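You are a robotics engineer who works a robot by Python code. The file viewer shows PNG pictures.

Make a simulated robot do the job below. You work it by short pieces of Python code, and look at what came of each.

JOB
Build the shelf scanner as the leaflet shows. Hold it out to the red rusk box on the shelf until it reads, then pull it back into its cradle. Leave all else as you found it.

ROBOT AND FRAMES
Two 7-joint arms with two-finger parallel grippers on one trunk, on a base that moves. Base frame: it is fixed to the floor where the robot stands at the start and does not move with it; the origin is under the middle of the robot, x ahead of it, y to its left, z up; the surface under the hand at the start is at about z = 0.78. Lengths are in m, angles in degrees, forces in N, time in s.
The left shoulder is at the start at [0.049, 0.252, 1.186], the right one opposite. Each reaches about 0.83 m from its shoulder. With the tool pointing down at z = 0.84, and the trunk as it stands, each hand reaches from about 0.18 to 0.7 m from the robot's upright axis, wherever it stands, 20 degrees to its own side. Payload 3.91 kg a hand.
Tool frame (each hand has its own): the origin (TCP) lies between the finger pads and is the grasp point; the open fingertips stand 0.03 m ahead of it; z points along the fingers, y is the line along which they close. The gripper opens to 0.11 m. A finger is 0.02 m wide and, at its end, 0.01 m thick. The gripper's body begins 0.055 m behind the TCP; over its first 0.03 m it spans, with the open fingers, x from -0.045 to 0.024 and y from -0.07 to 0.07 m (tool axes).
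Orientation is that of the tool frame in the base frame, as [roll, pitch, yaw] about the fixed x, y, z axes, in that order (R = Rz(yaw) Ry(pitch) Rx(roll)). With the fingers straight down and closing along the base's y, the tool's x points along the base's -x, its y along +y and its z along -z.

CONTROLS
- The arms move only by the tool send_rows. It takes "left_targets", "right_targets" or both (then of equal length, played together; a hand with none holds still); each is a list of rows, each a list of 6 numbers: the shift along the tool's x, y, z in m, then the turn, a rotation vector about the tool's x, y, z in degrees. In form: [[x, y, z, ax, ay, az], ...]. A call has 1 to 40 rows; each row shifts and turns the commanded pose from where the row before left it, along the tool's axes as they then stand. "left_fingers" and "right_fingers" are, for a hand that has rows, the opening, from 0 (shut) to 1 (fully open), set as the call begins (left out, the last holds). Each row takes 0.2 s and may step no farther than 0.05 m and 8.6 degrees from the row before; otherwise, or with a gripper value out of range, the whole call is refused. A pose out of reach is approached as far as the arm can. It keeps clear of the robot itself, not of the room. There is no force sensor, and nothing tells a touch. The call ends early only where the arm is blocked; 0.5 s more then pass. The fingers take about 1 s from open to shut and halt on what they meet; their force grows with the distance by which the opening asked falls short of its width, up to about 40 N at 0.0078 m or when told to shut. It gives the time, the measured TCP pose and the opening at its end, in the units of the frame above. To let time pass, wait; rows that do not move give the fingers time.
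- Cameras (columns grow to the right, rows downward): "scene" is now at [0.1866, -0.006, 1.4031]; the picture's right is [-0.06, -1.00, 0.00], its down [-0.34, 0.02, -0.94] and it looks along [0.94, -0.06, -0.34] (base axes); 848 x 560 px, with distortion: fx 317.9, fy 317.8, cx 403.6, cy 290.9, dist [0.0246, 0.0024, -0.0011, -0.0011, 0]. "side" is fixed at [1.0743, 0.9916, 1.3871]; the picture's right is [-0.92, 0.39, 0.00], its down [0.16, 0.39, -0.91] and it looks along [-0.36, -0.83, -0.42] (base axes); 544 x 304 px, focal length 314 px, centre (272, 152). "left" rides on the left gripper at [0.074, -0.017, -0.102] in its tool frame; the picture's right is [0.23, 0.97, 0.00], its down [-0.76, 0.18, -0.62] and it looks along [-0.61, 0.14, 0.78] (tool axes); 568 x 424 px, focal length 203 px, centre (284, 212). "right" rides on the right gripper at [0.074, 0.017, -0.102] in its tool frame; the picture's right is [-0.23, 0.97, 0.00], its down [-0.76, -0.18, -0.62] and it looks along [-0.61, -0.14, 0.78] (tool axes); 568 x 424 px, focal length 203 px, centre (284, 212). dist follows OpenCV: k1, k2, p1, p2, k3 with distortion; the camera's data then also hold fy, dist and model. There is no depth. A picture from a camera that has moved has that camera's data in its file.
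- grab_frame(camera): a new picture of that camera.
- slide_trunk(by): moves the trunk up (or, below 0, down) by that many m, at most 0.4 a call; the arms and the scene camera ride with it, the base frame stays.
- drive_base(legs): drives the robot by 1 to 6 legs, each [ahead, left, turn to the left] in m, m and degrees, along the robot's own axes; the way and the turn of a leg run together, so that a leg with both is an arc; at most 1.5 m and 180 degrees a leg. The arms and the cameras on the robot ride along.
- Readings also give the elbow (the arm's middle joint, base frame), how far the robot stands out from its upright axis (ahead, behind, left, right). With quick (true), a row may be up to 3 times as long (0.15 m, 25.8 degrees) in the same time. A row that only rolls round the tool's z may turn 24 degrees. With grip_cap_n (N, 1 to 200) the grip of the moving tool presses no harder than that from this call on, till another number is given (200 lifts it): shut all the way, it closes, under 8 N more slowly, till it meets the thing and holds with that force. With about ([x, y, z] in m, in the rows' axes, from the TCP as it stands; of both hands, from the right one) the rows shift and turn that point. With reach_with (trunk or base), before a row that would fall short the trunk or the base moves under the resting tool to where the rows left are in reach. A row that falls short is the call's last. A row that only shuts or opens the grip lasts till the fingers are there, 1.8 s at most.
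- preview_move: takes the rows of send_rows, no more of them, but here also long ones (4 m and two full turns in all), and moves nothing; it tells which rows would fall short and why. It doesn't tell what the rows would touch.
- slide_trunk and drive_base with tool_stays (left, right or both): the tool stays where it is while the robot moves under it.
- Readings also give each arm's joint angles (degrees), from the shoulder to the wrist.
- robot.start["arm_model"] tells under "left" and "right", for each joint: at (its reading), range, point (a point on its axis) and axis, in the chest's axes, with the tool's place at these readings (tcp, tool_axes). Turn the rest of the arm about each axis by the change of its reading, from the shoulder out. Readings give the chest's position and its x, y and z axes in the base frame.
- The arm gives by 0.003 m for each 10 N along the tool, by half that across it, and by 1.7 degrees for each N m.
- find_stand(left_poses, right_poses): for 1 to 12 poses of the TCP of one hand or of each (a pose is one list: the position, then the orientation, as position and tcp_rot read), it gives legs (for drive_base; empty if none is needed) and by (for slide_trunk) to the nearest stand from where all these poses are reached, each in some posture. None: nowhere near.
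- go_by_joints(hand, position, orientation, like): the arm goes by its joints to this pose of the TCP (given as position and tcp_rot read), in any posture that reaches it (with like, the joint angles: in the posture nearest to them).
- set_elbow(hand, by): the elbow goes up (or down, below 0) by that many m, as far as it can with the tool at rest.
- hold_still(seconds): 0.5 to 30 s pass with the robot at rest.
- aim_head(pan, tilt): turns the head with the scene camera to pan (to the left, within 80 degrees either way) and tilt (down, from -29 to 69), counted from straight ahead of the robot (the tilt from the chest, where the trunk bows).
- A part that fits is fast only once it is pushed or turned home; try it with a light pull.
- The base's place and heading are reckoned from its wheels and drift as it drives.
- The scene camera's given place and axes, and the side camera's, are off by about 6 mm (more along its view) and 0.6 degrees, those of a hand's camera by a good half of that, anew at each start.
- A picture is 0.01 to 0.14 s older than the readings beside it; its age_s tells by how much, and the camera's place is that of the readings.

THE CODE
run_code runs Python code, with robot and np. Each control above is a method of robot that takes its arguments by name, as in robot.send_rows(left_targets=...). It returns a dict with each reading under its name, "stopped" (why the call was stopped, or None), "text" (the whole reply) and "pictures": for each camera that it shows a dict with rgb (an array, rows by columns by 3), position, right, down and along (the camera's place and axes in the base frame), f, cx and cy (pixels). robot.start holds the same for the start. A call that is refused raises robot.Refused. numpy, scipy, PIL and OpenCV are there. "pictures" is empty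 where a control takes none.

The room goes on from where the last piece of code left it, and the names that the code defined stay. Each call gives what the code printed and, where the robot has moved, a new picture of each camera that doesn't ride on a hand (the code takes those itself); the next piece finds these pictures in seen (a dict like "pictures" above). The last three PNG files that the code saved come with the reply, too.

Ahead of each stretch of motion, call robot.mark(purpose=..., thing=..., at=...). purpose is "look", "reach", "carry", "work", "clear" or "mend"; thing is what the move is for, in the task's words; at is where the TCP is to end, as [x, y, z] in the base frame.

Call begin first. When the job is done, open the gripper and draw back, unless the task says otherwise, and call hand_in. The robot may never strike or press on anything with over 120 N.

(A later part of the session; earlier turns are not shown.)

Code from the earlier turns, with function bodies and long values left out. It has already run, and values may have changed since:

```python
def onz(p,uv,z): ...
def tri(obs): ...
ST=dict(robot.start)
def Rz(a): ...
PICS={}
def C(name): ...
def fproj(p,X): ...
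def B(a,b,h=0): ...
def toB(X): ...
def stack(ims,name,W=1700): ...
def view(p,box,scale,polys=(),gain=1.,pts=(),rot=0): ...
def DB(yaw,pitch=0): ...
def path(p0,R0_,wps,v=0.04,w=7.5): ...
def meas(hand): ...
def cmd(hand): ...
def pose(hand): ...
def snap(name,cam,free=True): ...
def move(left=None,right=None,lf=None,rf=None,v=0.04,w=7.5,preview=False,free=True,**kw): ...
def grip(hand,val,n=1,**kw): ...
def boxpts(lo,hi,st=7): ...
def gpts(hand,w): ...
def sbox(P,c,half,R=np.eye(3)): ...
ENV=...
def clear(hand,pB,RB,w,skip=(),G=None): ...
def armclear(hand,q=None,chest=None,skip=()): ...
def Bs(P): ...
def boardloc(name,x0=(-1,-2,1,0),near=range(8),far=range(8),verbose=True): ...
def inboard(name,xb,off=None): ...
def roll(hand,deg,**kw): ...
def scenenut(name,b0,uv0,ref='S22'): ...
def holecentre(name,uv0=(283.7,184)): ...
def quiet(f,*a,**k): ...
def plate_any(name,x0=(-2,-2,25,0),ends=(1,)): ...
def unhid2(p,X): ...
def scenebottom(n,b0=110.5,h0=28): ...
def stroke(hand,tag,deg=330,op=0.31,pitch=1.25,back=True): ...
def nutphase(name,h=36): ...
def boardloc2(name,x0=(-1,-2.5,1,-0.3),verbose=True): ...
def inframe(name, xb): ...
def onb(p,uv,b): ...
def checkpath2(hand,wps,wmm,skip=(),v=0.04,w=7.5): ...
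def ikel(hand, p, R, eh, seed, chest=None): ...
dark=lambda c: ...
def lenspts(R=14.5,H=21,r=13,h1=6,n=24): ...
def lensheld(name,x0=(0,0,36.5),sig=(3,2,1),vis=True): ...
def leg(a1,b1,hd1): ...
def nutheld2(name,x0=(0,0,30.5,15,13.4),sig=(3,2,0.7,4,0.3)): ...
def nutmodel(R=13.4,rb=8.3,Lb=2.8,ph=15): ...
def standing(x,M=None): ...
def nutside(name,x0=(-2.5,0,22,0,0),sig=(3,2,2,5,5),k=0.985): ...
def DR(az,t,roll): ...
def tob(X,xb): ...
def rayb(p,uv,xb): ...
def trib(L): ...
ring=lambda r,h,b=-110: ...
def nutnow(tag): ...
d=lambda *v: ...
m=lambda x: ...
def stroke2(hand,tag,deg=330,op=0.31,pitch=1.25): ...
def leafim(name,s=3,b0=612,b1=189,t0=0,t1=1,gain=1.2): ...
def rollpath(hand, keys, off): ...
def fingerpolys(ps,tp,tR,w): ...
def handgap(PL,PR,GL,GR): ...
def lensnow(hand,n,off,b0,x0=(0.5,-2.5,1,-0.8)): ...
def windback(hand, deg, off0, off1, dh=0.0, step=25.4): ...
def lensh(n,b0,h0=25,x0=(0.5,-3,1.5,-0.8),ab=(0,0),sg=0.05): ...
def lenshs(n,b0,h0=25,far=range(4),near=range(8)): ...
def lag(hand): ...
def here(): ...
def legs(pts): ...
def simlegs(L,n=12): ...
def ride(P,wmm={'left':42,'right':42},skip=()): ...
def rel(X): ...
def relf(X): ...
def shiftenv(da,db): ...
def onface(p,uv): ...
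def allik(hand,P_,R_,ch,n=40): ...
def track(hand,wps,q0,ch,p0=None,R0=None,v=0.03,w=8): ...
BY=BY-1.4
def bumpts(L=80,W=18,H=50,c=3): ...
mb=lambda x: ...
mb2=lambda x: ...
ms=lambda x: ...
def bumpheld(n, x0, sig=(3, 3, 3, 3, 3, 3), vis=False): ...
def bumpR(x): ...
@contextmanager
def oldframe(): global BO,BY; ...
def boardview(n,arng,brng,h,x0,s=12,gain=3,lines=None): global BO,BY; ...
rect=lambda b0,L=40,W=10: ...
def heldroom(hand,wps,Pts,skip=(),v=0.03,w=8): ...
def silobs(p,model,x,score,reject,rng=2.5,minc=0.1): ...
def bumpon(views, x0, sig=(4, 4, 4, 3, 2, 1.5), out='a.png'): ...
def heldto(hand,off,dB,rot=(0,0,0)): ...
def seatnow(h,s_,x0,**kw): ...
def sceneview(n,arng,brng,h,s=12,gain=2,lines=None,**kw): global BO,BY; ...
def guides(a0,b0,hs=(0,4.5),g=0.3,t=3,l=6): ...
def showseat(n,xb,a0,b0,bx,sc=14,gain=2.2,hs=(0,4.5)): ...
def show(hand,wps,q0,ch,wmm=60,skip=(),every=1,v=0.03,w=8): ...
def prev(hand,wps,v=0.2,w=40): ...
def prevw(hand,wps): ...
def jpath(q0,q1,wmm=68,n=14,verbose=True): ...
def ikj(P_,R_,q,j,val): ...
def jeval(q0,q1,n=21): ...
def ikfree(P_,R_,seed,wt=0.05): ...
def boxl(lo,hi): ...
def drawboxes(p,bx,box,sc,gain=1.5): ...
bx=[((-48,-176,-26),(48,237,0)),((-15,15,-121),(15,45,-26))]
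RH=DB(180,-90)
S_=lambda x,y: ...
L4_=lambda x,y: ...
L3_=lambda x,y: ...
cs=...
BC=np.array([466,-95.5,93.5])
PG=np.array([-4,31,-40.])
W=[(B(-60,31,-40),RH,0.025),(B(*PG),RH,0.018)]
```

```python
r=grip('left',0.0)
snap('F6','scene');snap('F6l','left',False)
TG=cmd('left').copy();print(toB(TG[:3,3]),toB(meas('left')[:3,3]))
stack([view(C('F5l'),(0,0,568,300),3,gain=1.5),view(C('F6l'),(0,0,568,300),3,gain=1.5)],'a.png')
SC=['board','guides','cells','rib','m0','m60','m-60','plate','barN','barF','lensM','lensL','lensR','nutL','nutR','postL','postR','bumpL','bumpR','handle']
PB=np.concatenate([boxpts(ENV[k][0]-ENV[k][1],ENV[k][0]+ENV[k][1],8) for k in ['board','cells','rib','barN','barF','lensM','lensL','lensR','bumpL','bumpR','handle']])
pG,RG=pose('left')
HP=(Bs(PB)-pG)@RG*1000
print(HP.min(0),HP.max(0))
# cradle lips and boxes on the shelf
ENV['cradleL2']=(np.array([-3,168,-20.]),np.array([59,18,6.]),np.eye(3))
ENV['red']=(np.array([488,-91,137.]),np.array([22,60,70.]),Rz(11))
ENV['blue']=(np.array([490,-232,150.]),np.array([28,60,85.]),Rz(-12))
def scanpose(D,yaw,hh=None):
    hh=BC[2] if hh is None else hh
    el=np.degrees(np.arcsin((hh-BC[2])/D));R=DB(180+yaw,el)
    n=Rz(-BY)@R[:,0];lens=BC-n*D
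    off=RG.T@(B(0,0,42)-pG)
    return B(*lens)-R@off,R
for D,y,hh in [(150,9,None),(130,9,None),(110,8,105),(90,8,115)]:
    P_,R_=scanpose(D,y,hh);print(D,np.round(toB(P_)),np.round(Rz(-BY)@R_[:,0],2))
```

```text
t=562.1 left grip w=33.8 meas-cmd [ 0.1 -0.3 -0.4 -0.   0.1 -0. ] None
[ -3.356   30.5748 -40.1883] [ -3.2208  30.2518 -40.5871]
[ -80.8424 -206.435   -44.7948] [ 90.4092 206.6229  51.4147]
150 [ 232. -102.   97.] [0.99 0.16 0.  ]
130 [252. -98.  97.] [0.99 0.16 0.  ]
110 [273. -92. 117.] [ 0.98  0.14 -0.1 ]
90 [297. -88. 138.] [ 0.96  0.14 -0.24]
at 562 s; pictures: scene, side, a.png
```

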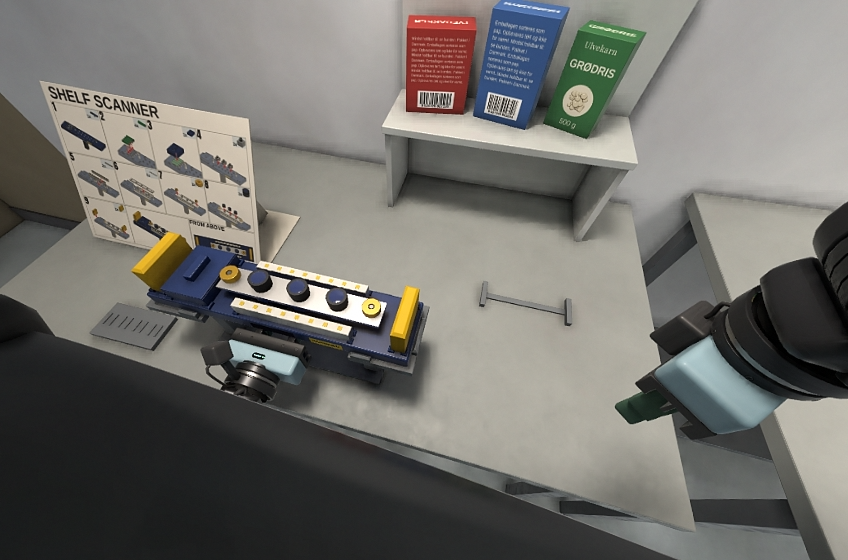

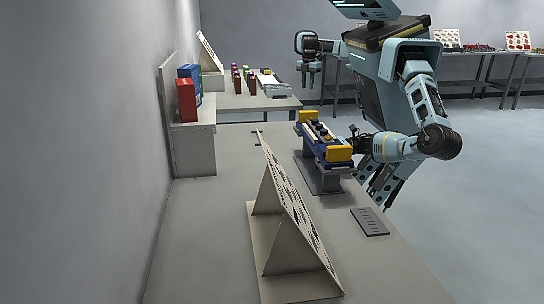

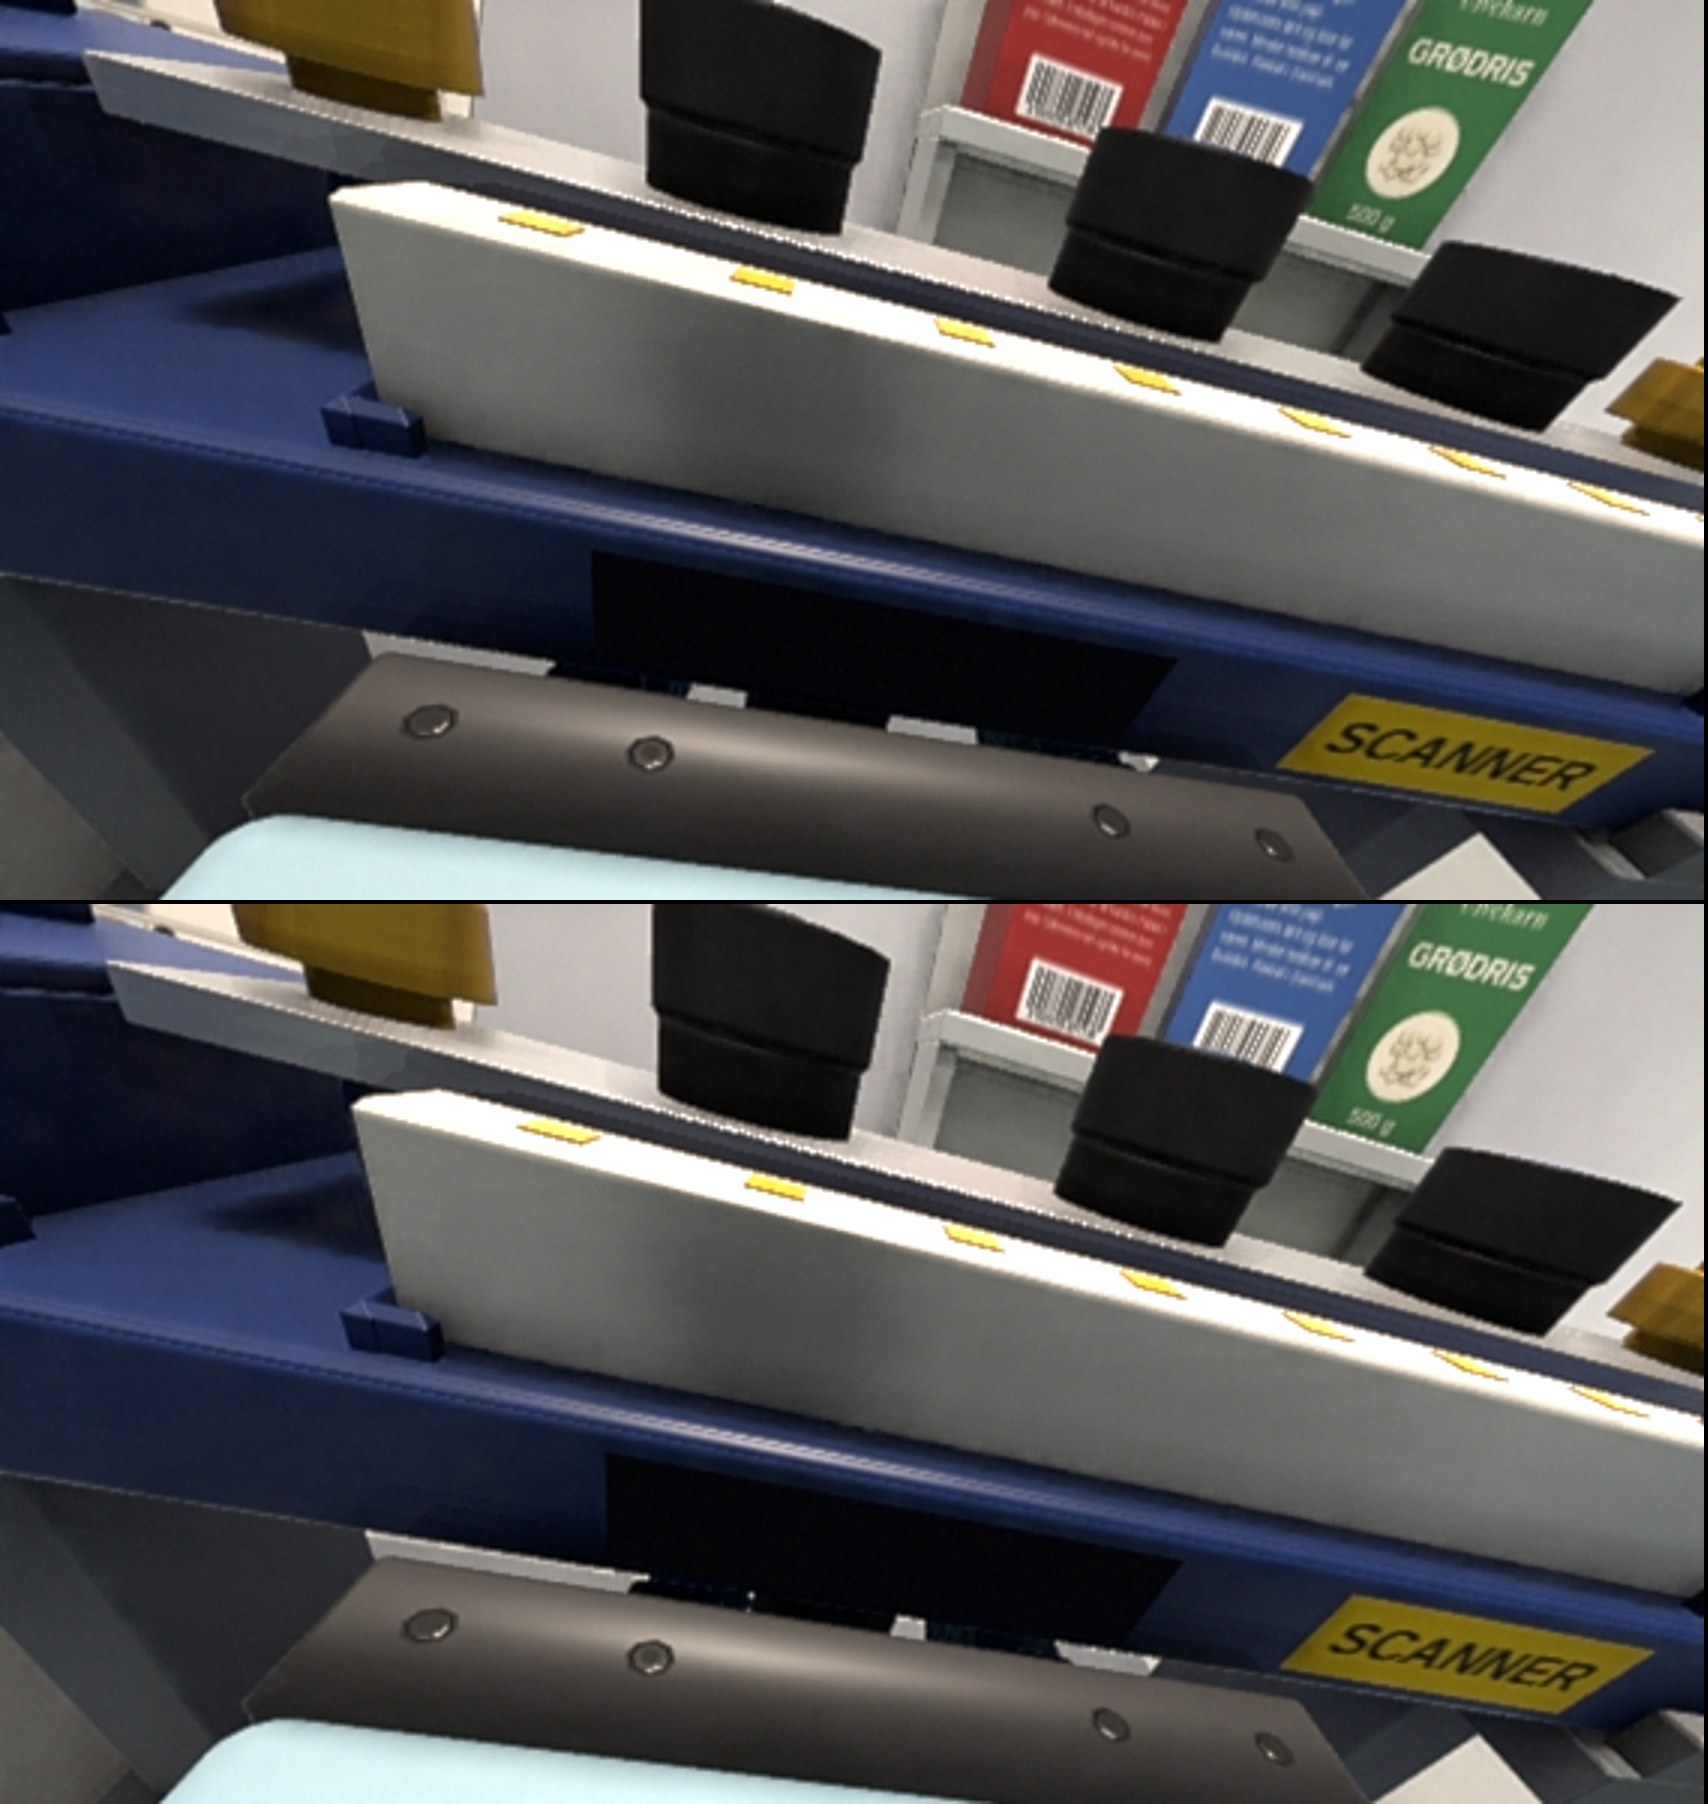

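```python
r=robot.grab_frame(camera='left');print(r['text'][:400])
keys=list(PICS.keys());i0=keys.index('Sh0')
out=[]
import contextlib
for i,k in enumerate(keys):
    if PICS[k]['cam'] not in('left','right'): continue
    with (oldframe() if i<i0 else contextlib.nullcontext()):
        try:
            p=C(k);c=toB(np.array(p['position']));X=B(0,30,-40)
            uv=np.array(fproj(p,X)).ravel();z=(X-np.array(p['position']))@np.array(p['along'])
            if c[2]<25 and z>0 and 0<uv[0]<568 and 0<uv[1]<300: out.append((k,np.round(c),np.round(uv),i<i0))
        except Exception as e: pass
for o in out: print(o)
```

```text
taken
at 562 s; pictures: none, as the robot has not moved
```

```python
print({k:v for k,v in r.items() if k!='pictures'})
snap('F6b','left',False)
ims=[view(C('F5l'),(170,205,400,270),7,gain=3),view(C('F6l'),(170,205,400,270),7,gain=3),view(C('F6b'),(170,205,400,270),7,gain=3),view(C('F4l'),(240,130,320,220),8,gain=3),view(C('F3l'),(350,125,430,205),9,gain=3)]
stack(ims,'a.png')
```

```text
{'stopped': None, 'text': 'taken', 'taken': ''}
at 562 s; pictures: none, as the robot has not moved
```

View /tmp/a.png

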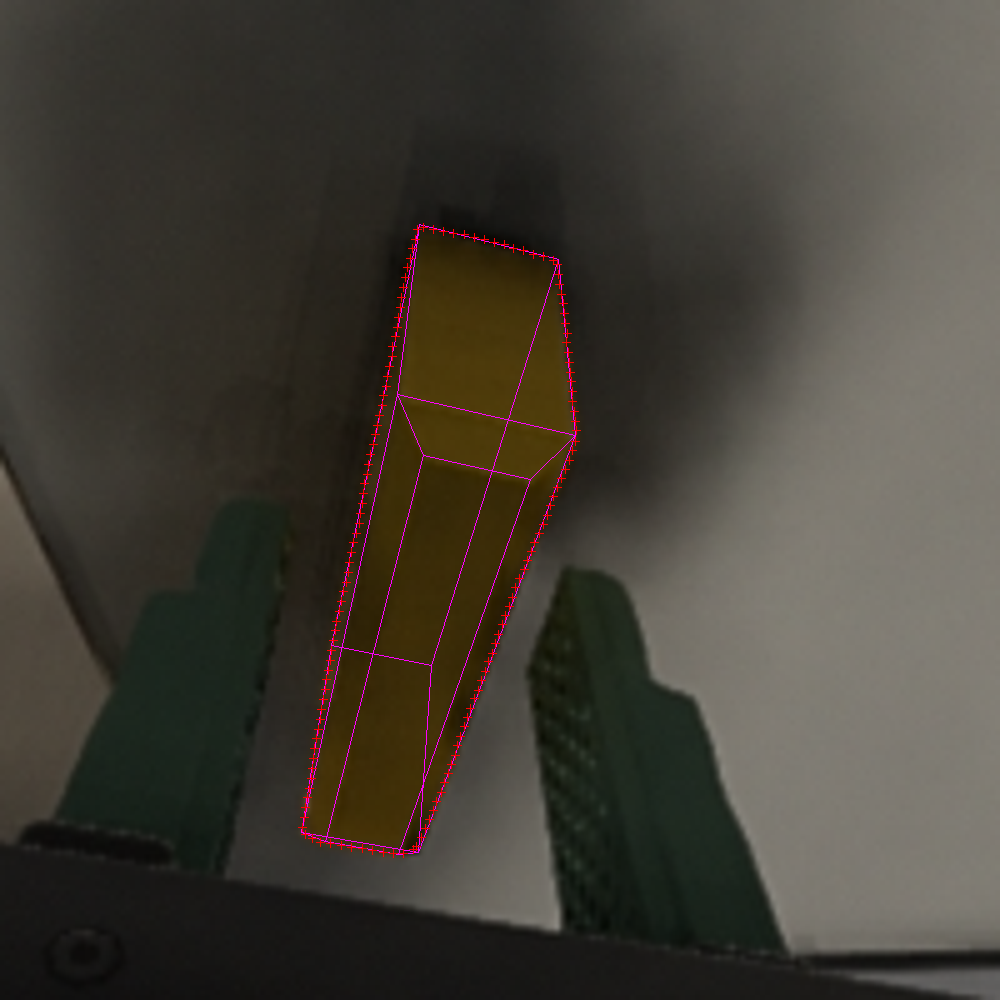

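```python
import os;print(os.getcwd())
stack(ims,'zoom1.png')
```

```text
/workdir/runs/start0
at 562 s; pictures: none, as the robot has not moved
```

```python
stack(ims[:3],'z1.png');stack(ims[3:],'z2.png')
```

```text
at 562 s; pictures: z1.png, z2.png
```

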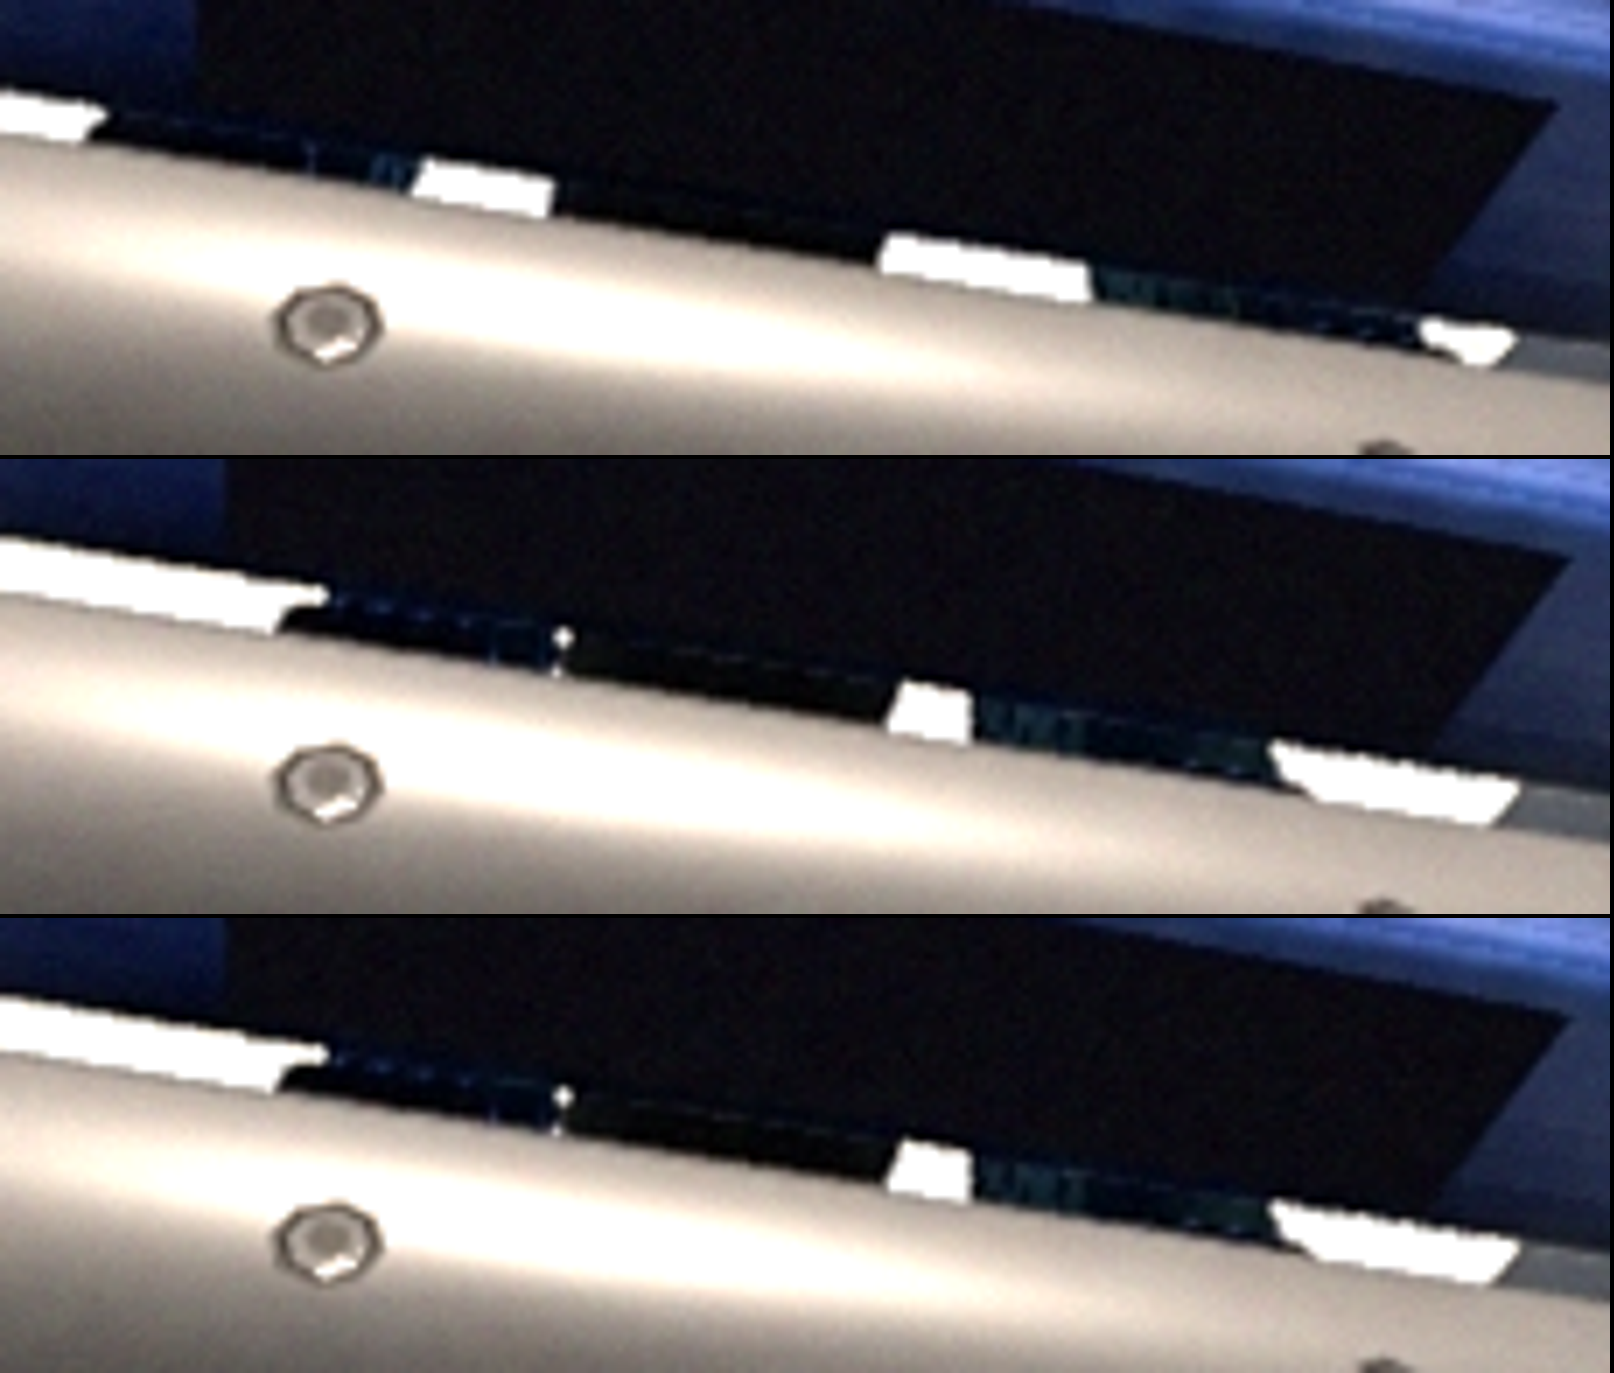

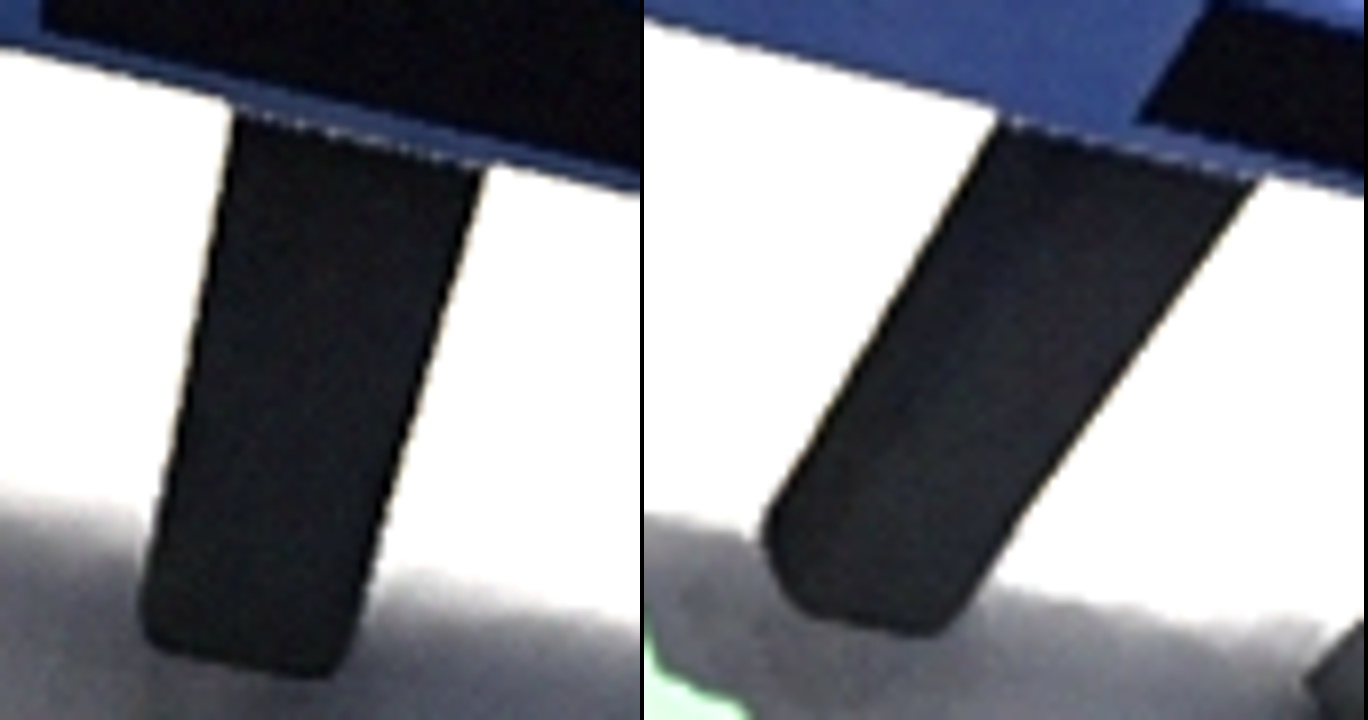

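```python
ch=(np.array(ST['chest position']),np.array(ST['chest axes']).T)
q0=np.array(ST['left_joint angles'])
PS1,RS1=scanpose(140,9)
def evalpath(W,start=None,q=None,v=0.025,w=6):
    start=start or pose('left');q=q0 if q is None else q
    o=track('left',[start]+W,q,ch,v=v,w=w);pts=[start]+path(start[0],start[1],W,v,w)
    G_=gpts('left',34)
    for (qq,e,el),(P_,R_) in zip(o,pts):
        X=toB(P_+HP@R_.T/1000);ds={k:sbox(X,*e_).min() for k,e_ in ENV.items() if k not in SC};k=min(ds,key=ds.get)
        c=clear('left',toB(P_),Rz(-BY)@R_,34,SC,G_)
        print(np.round(toB(P_)),np.round(qq).astype(int).tolist(),'e%.1f'%e,'held',int(ds[k]),k,'| grip',int(c[0]),c[1],c[2],'| arm',armclear('left',qq,ch,SC)[:3])
WL=[(pG+np.array([0,0,0.030]),RG)]
WC=[(B(45,24,4),DB(181,-84)),(B(100,0,28),DB(183,-64)),(B(150,-42,55),DB(186,-40)),(B(190,-82,82),DB(188,-14)),(PS1,RS1)]
evalpath(WL+WC)
```

```text
[ -3.  31. -40.] [23, 62, -66, 131, -72, -74, -71] e0.0 held -10 cradleR | grip 59 base motor | arm (105, 'cradleL2', 8)
[ -3.  31. -25.] [23, 64, -66, 133, -70, -74, -73] e0.0 held 0 cradleR | grip 62 cradleL2 body | arm (106, 'cradleL2', 8)
[ -0.  30. -12.] [24, 64, -65, 136, -68, -74, -75] e0.0 held 13 cradleR | grip 62 pillarR body | arm (105, 'cradleL2', 8)
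[13. 28. -5.] [26, 64, -63, 137, -63, -73, -78] e0.0 held 19 cradleR | grip 56 pillarR body | arm (97, 'cradleL2', 8)
[29. 26. -1.] [28, 64, -62, 137, -57, -72, -81] e0.0 held 23 cradleR | grip 51 pillarR body | arm (87, 'cradleL2', 8)
[45. 23.  4.] [31, 63, -60, 137, -49, -72, -85] e0.0 held 28 cradleR | grip 48 pillarR body | arm (80, 'cradleL2', 8)
[59. 18. 10.] [35, 61, -59, 138, -39, -72, -90] e0.0 held 36 cradleR | grip 45 pillarR body | arm (77, 'cradleL2', 8)
[72. 12. 16.] [40, 60, -58, 139, -28, -74, -96] e0.0 held 45 cradleR | grip 45 pillarR body | arm (75, 'cradleL2', 7)
[86.  6. 22.] [44, 58, -56, 139, -18, -77, -101] e0.0 held 55 cradleL2 | grip 48 pillarR body | arm (75, 'cradleL2', 6)
[99. -0. 28.] [49, 55, -55, 138, -8, -80, -105] e0.0 held 50 leaflet | grip 52 cradleR body | arm (74, 'cradleL2', 6)
[110.  -8.  33.] [53, 52, -54, 136, 1, -84, -108] e0.0 held 44 leaflet | grip 57 cradleR body | arm (73, 'cradleL2', 5)
[120. -17.  39.] [57, 49, -53, 134, 9, -88, -111] e0.0 held 37 leaflet | grip 61 cradleR motor | arm (68, 'cradleL2', 2)
[130. -25.  44.] [62, 46, -52, 131, 16, -92, -112] e0.0 held 29 leaflet | grip 65 cradleR motor | arm (62, 'cradleL2', 2)
[140. -34.  50.] [66, 44, -52, 128, 22, -95, -114] e0.0 held 24 leaflet | grip 73 cradleR motor | arm (55, 'cradleL2', 21)
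[150. -42.  55.] [70, 41, -52, 124, 29, -98, -114] e0.0 held 25 leaflet | grip 84 cradleR motor | arm (53, 'cradleL2', 21)
[158. -50.  60.] [74, 39, -53, 119, 35, -101, -114] e0.0 held 31 leaflet | grip 97 cradleR motor | arm (60, 'cradleL2', 21)
[166. -58.  66.] [79, 37, -55, 114, 42, -102, -114] e0.0 held 39 leaflet | grip 99 table tip | arm (73, 'cradleL2', 21)
[174. -66.  71.] [84, 35, -57, 109, 49, -103, -114] e0.0 held 46 leaflet | grip 99 table tip | arm (89, 'cradleL2', 21)
[182. -74.  77.] [88, 33, -60, 103, 55, -103, -114] e0.0 held 54 leaflet | grip 99 table tip | arm (107, 'cradleL2', 21)
[192. -82.  82.] [93, 31, -63, 96, 62, -103, -115] e0.0 held 62 leaflet | grip 99 table tip | arm (125, 'cradleL2', 21)
[207. -88.  87.] [97, 28, -65, 87, 67, -102, -117] e0.0 held 61 shelf | grip 99 table tip | arm (144, 'cradleL2', 21)
[225. -94.  92.] [101, 25, -68, 77, 72, -102, -121] e0.0 held 45 shelf | grip 99 table tip | arm (163, 'cradleL2', 21)
[ 242. -100.   97.] [104, 20, -71, 66, 77, -102, -126] e0.0 held 30 shelf | grip 99 table tip | arm (185, 'cradleL2', 21)
at 562 s; pictures: none, as the robot has not moved
```

```python
robot.mark(purpose='carry',thing='shelf scanner',at=PS1.tolist())
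r=move(left=[(pG+np.array([0,0,0.008]),RG,0.008),(pG+np.array([0,0,0.030]),RG,0.012)],free=False)
snap('F7','scene');snap('F7l','left',False)
stack([view(C('F6l'),(0,0,568,280),3,gain=1.5),view(C('F7l'),(0,0,568,280),3,gain=1.5)],'a.png')
def envl(k):
    c,hf,R=ENV[k];return [l@R.T+c for l in boxl(-np.array(hf,float),np.array(hf,float))]
p=C('F7');view(p,(0,0,700,420),2.4,polys=[np.array(fproj(p,Bs(l))).reshape(-1,2) for k in('leaflet','shelf','red','blue') for l in envl(k)]).save('b.png')
```

```text
t=563.2 left tip [ 25.6  30.6 -10.2] [  23.9   89.9 -156.1] meas-cmd [ 0.4 -0.7 -0.4 -0.   0.  -0.1] w=33.8 q [25, 65, -67, 137, -68, -76, -75]
at 563 s; pictures: scene, side, a.png, b.png
```

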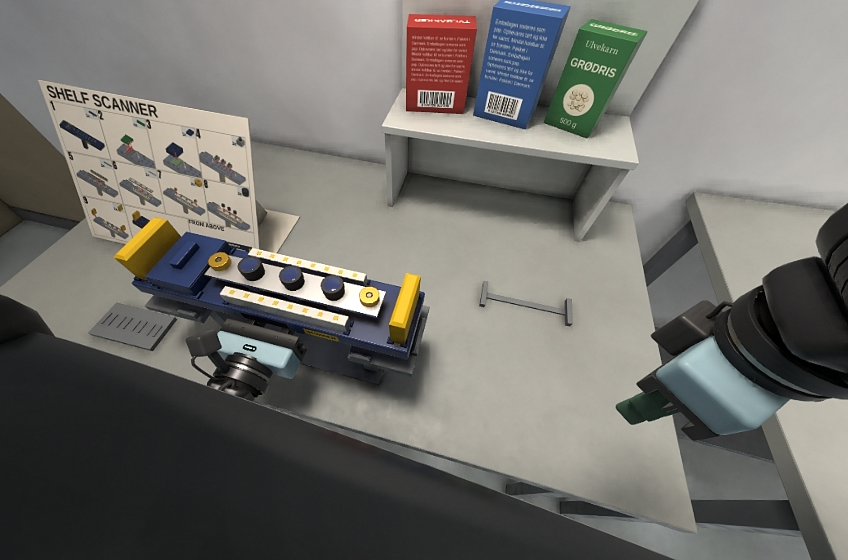

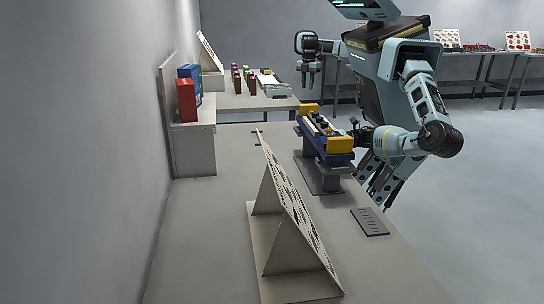

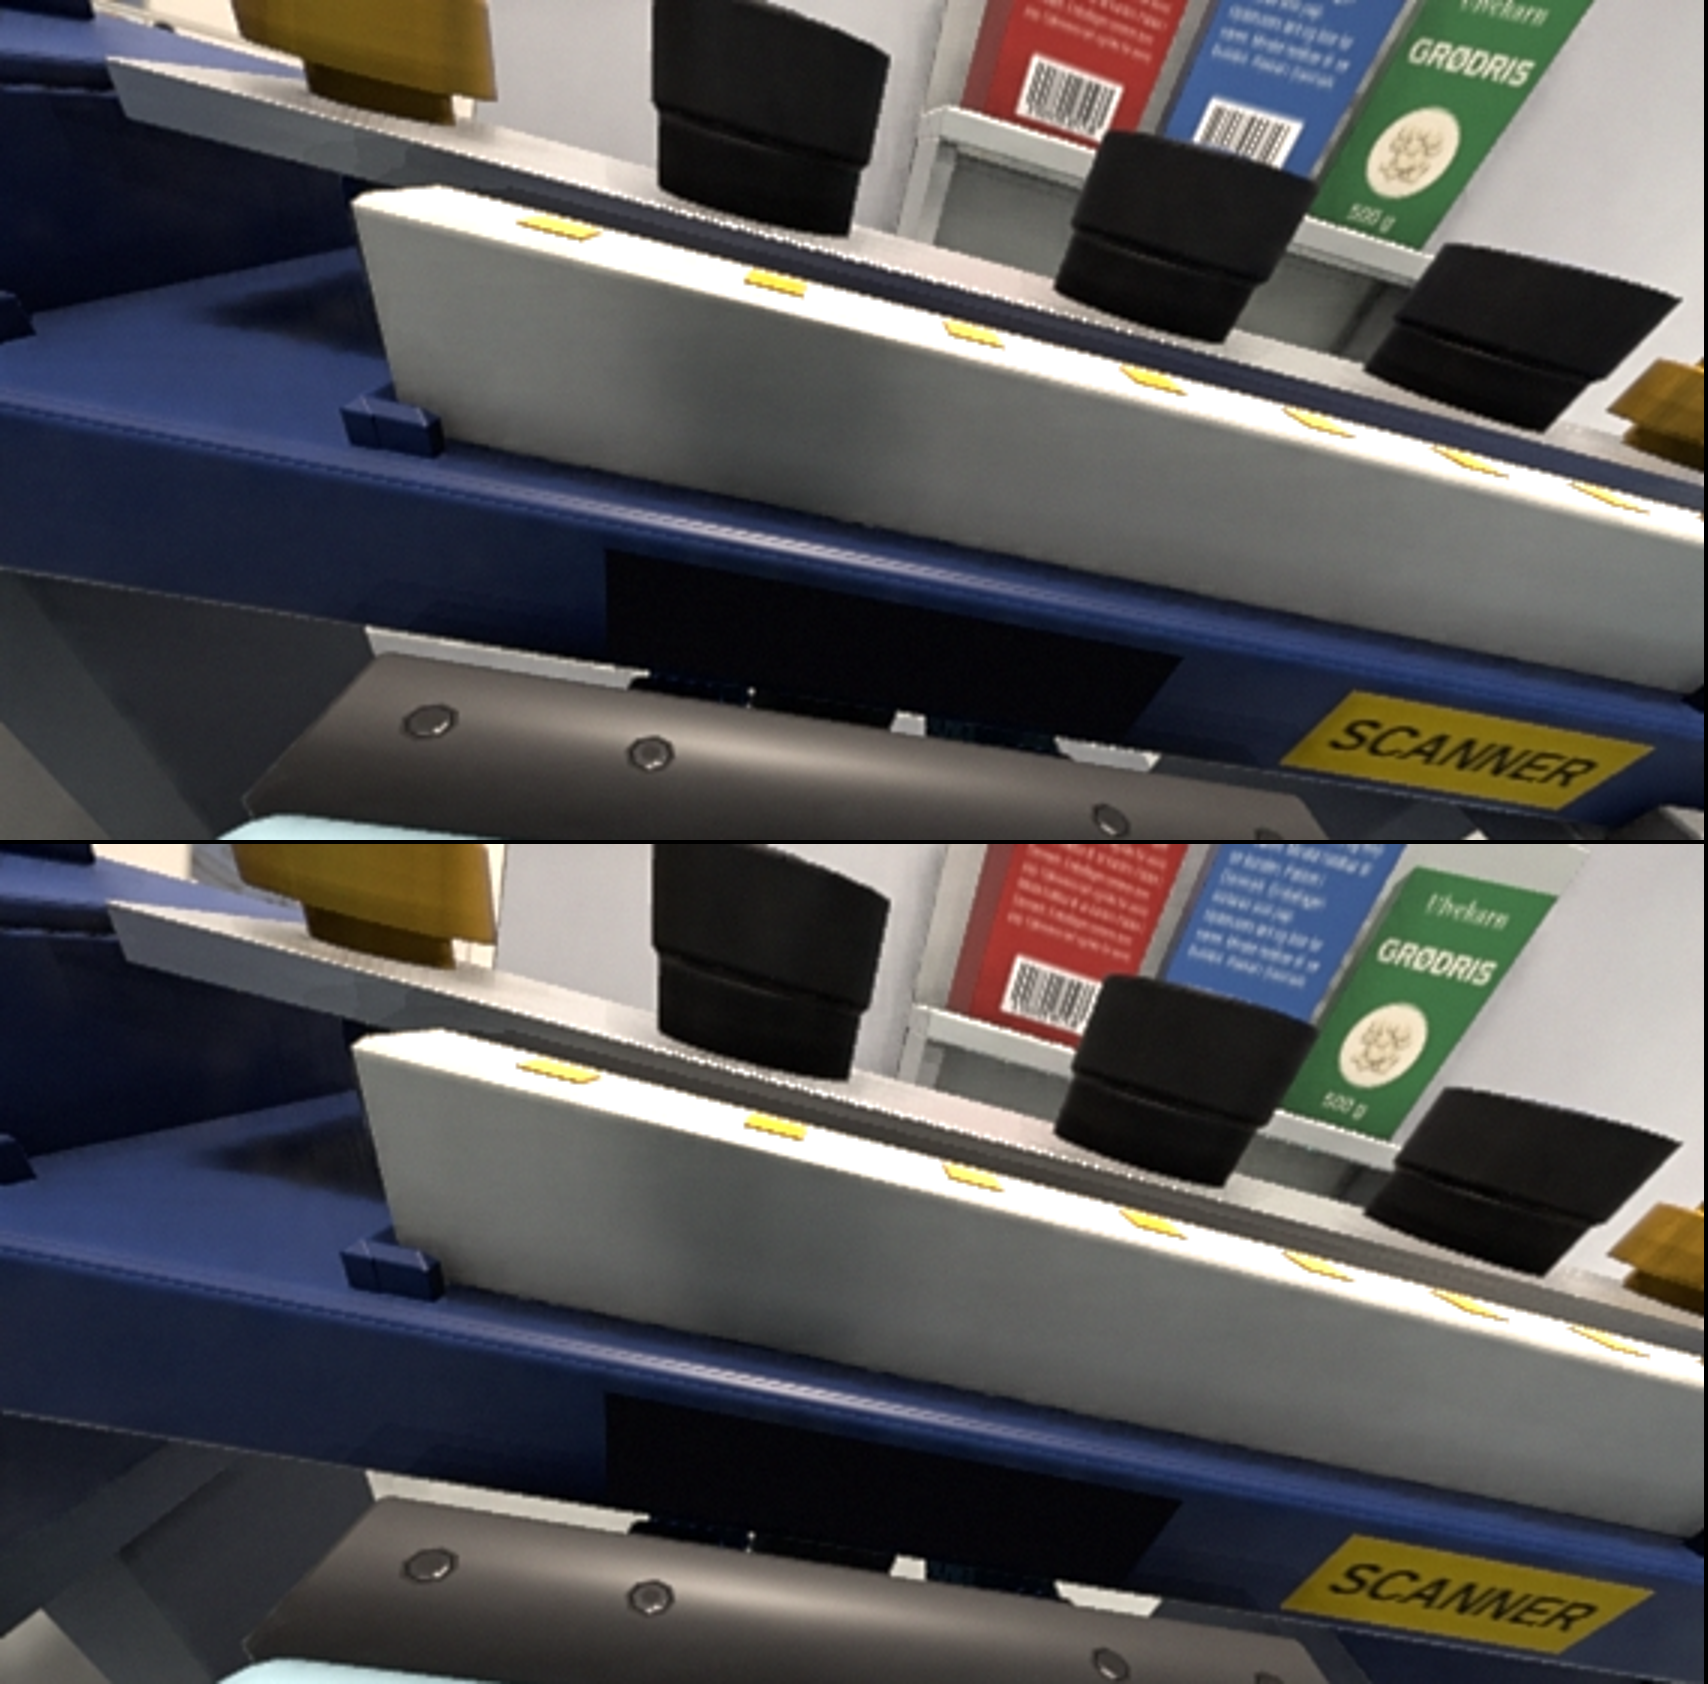

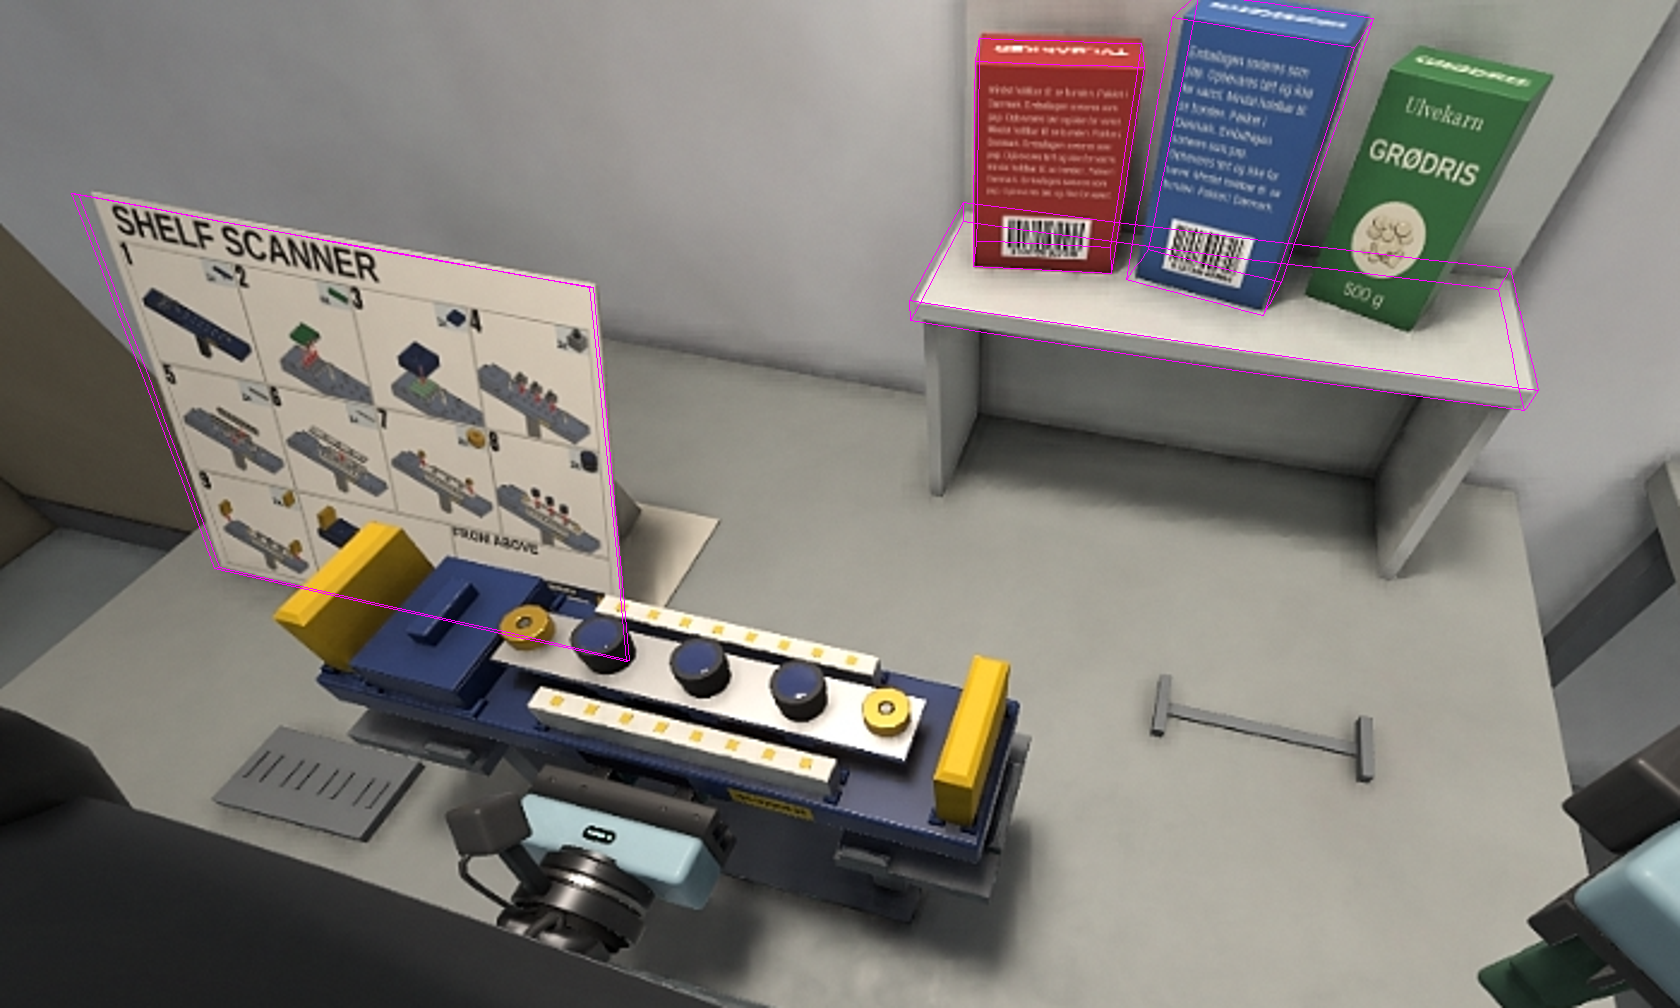

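```python
WC=[(B(45,22,4),DB(181,-84)),(B(98,-8,30),DB(183,-64)),(B(148,-52,58),DB(186,-40)),(B(190,-86,84),DB(188,-14)),(PS1,RS1)]
q0=np.array(ST['left_joint angles'])
print(heldroom('left',WC,HP,SC,v=0.025,w=6))
o=track('left',[pose('left')]+WC,q0,ch,v=0.025,w=6);print(max(x[1] for x in o),max(x[0][3] for x in o),min(armclear('left',x[0],ch,SC)[0] for x in o))
r=move(left=WC[:3],v=0.025,w=6,free=False)
print(r['text'][:400] if 'out of reach' in r['text'] else '')
snap('F8','scene');snap('F8l','left',False)
stack([view(C('F7l'),(0,0,568,280),3,gain=1.5),view(C('F8l'),(0,0,568,280),3,gain=1.2)],'a.png')
```

```text
[(19, 'cradleR'), (23, 'cradleR'), (29, 'cradleR'), (37, 'cradleR'), (46, 'cradleR'), (57, 'cradleL2'), (54, 'leaflet'), (47, 'leaflet'), (41, 'leaflet'), (36, 'leaflet'), (33, 'leaflet'), (35, 'leaflet'), (40, 'leaflet'), (47, 'leaflet'), (54, 'leaflet'), (60, 'leaflet'), (67, 'leaflet'), (62, 'shelf'), (46, 'shelf'), (31, 'shelf')]
0.004349614214871728 139.35499643939733 49
t=565.9 left tip [166.5 -50.1  35.8] [   0.   40. -174.] meas-cmd [-0.5 -0.9 -0.3 -0.3 -0.1 -0.5] w=33.8 q [68, 37, -48, 124, 26, -102, -117]
at 566 s; pictures: scene, side, a.png
```

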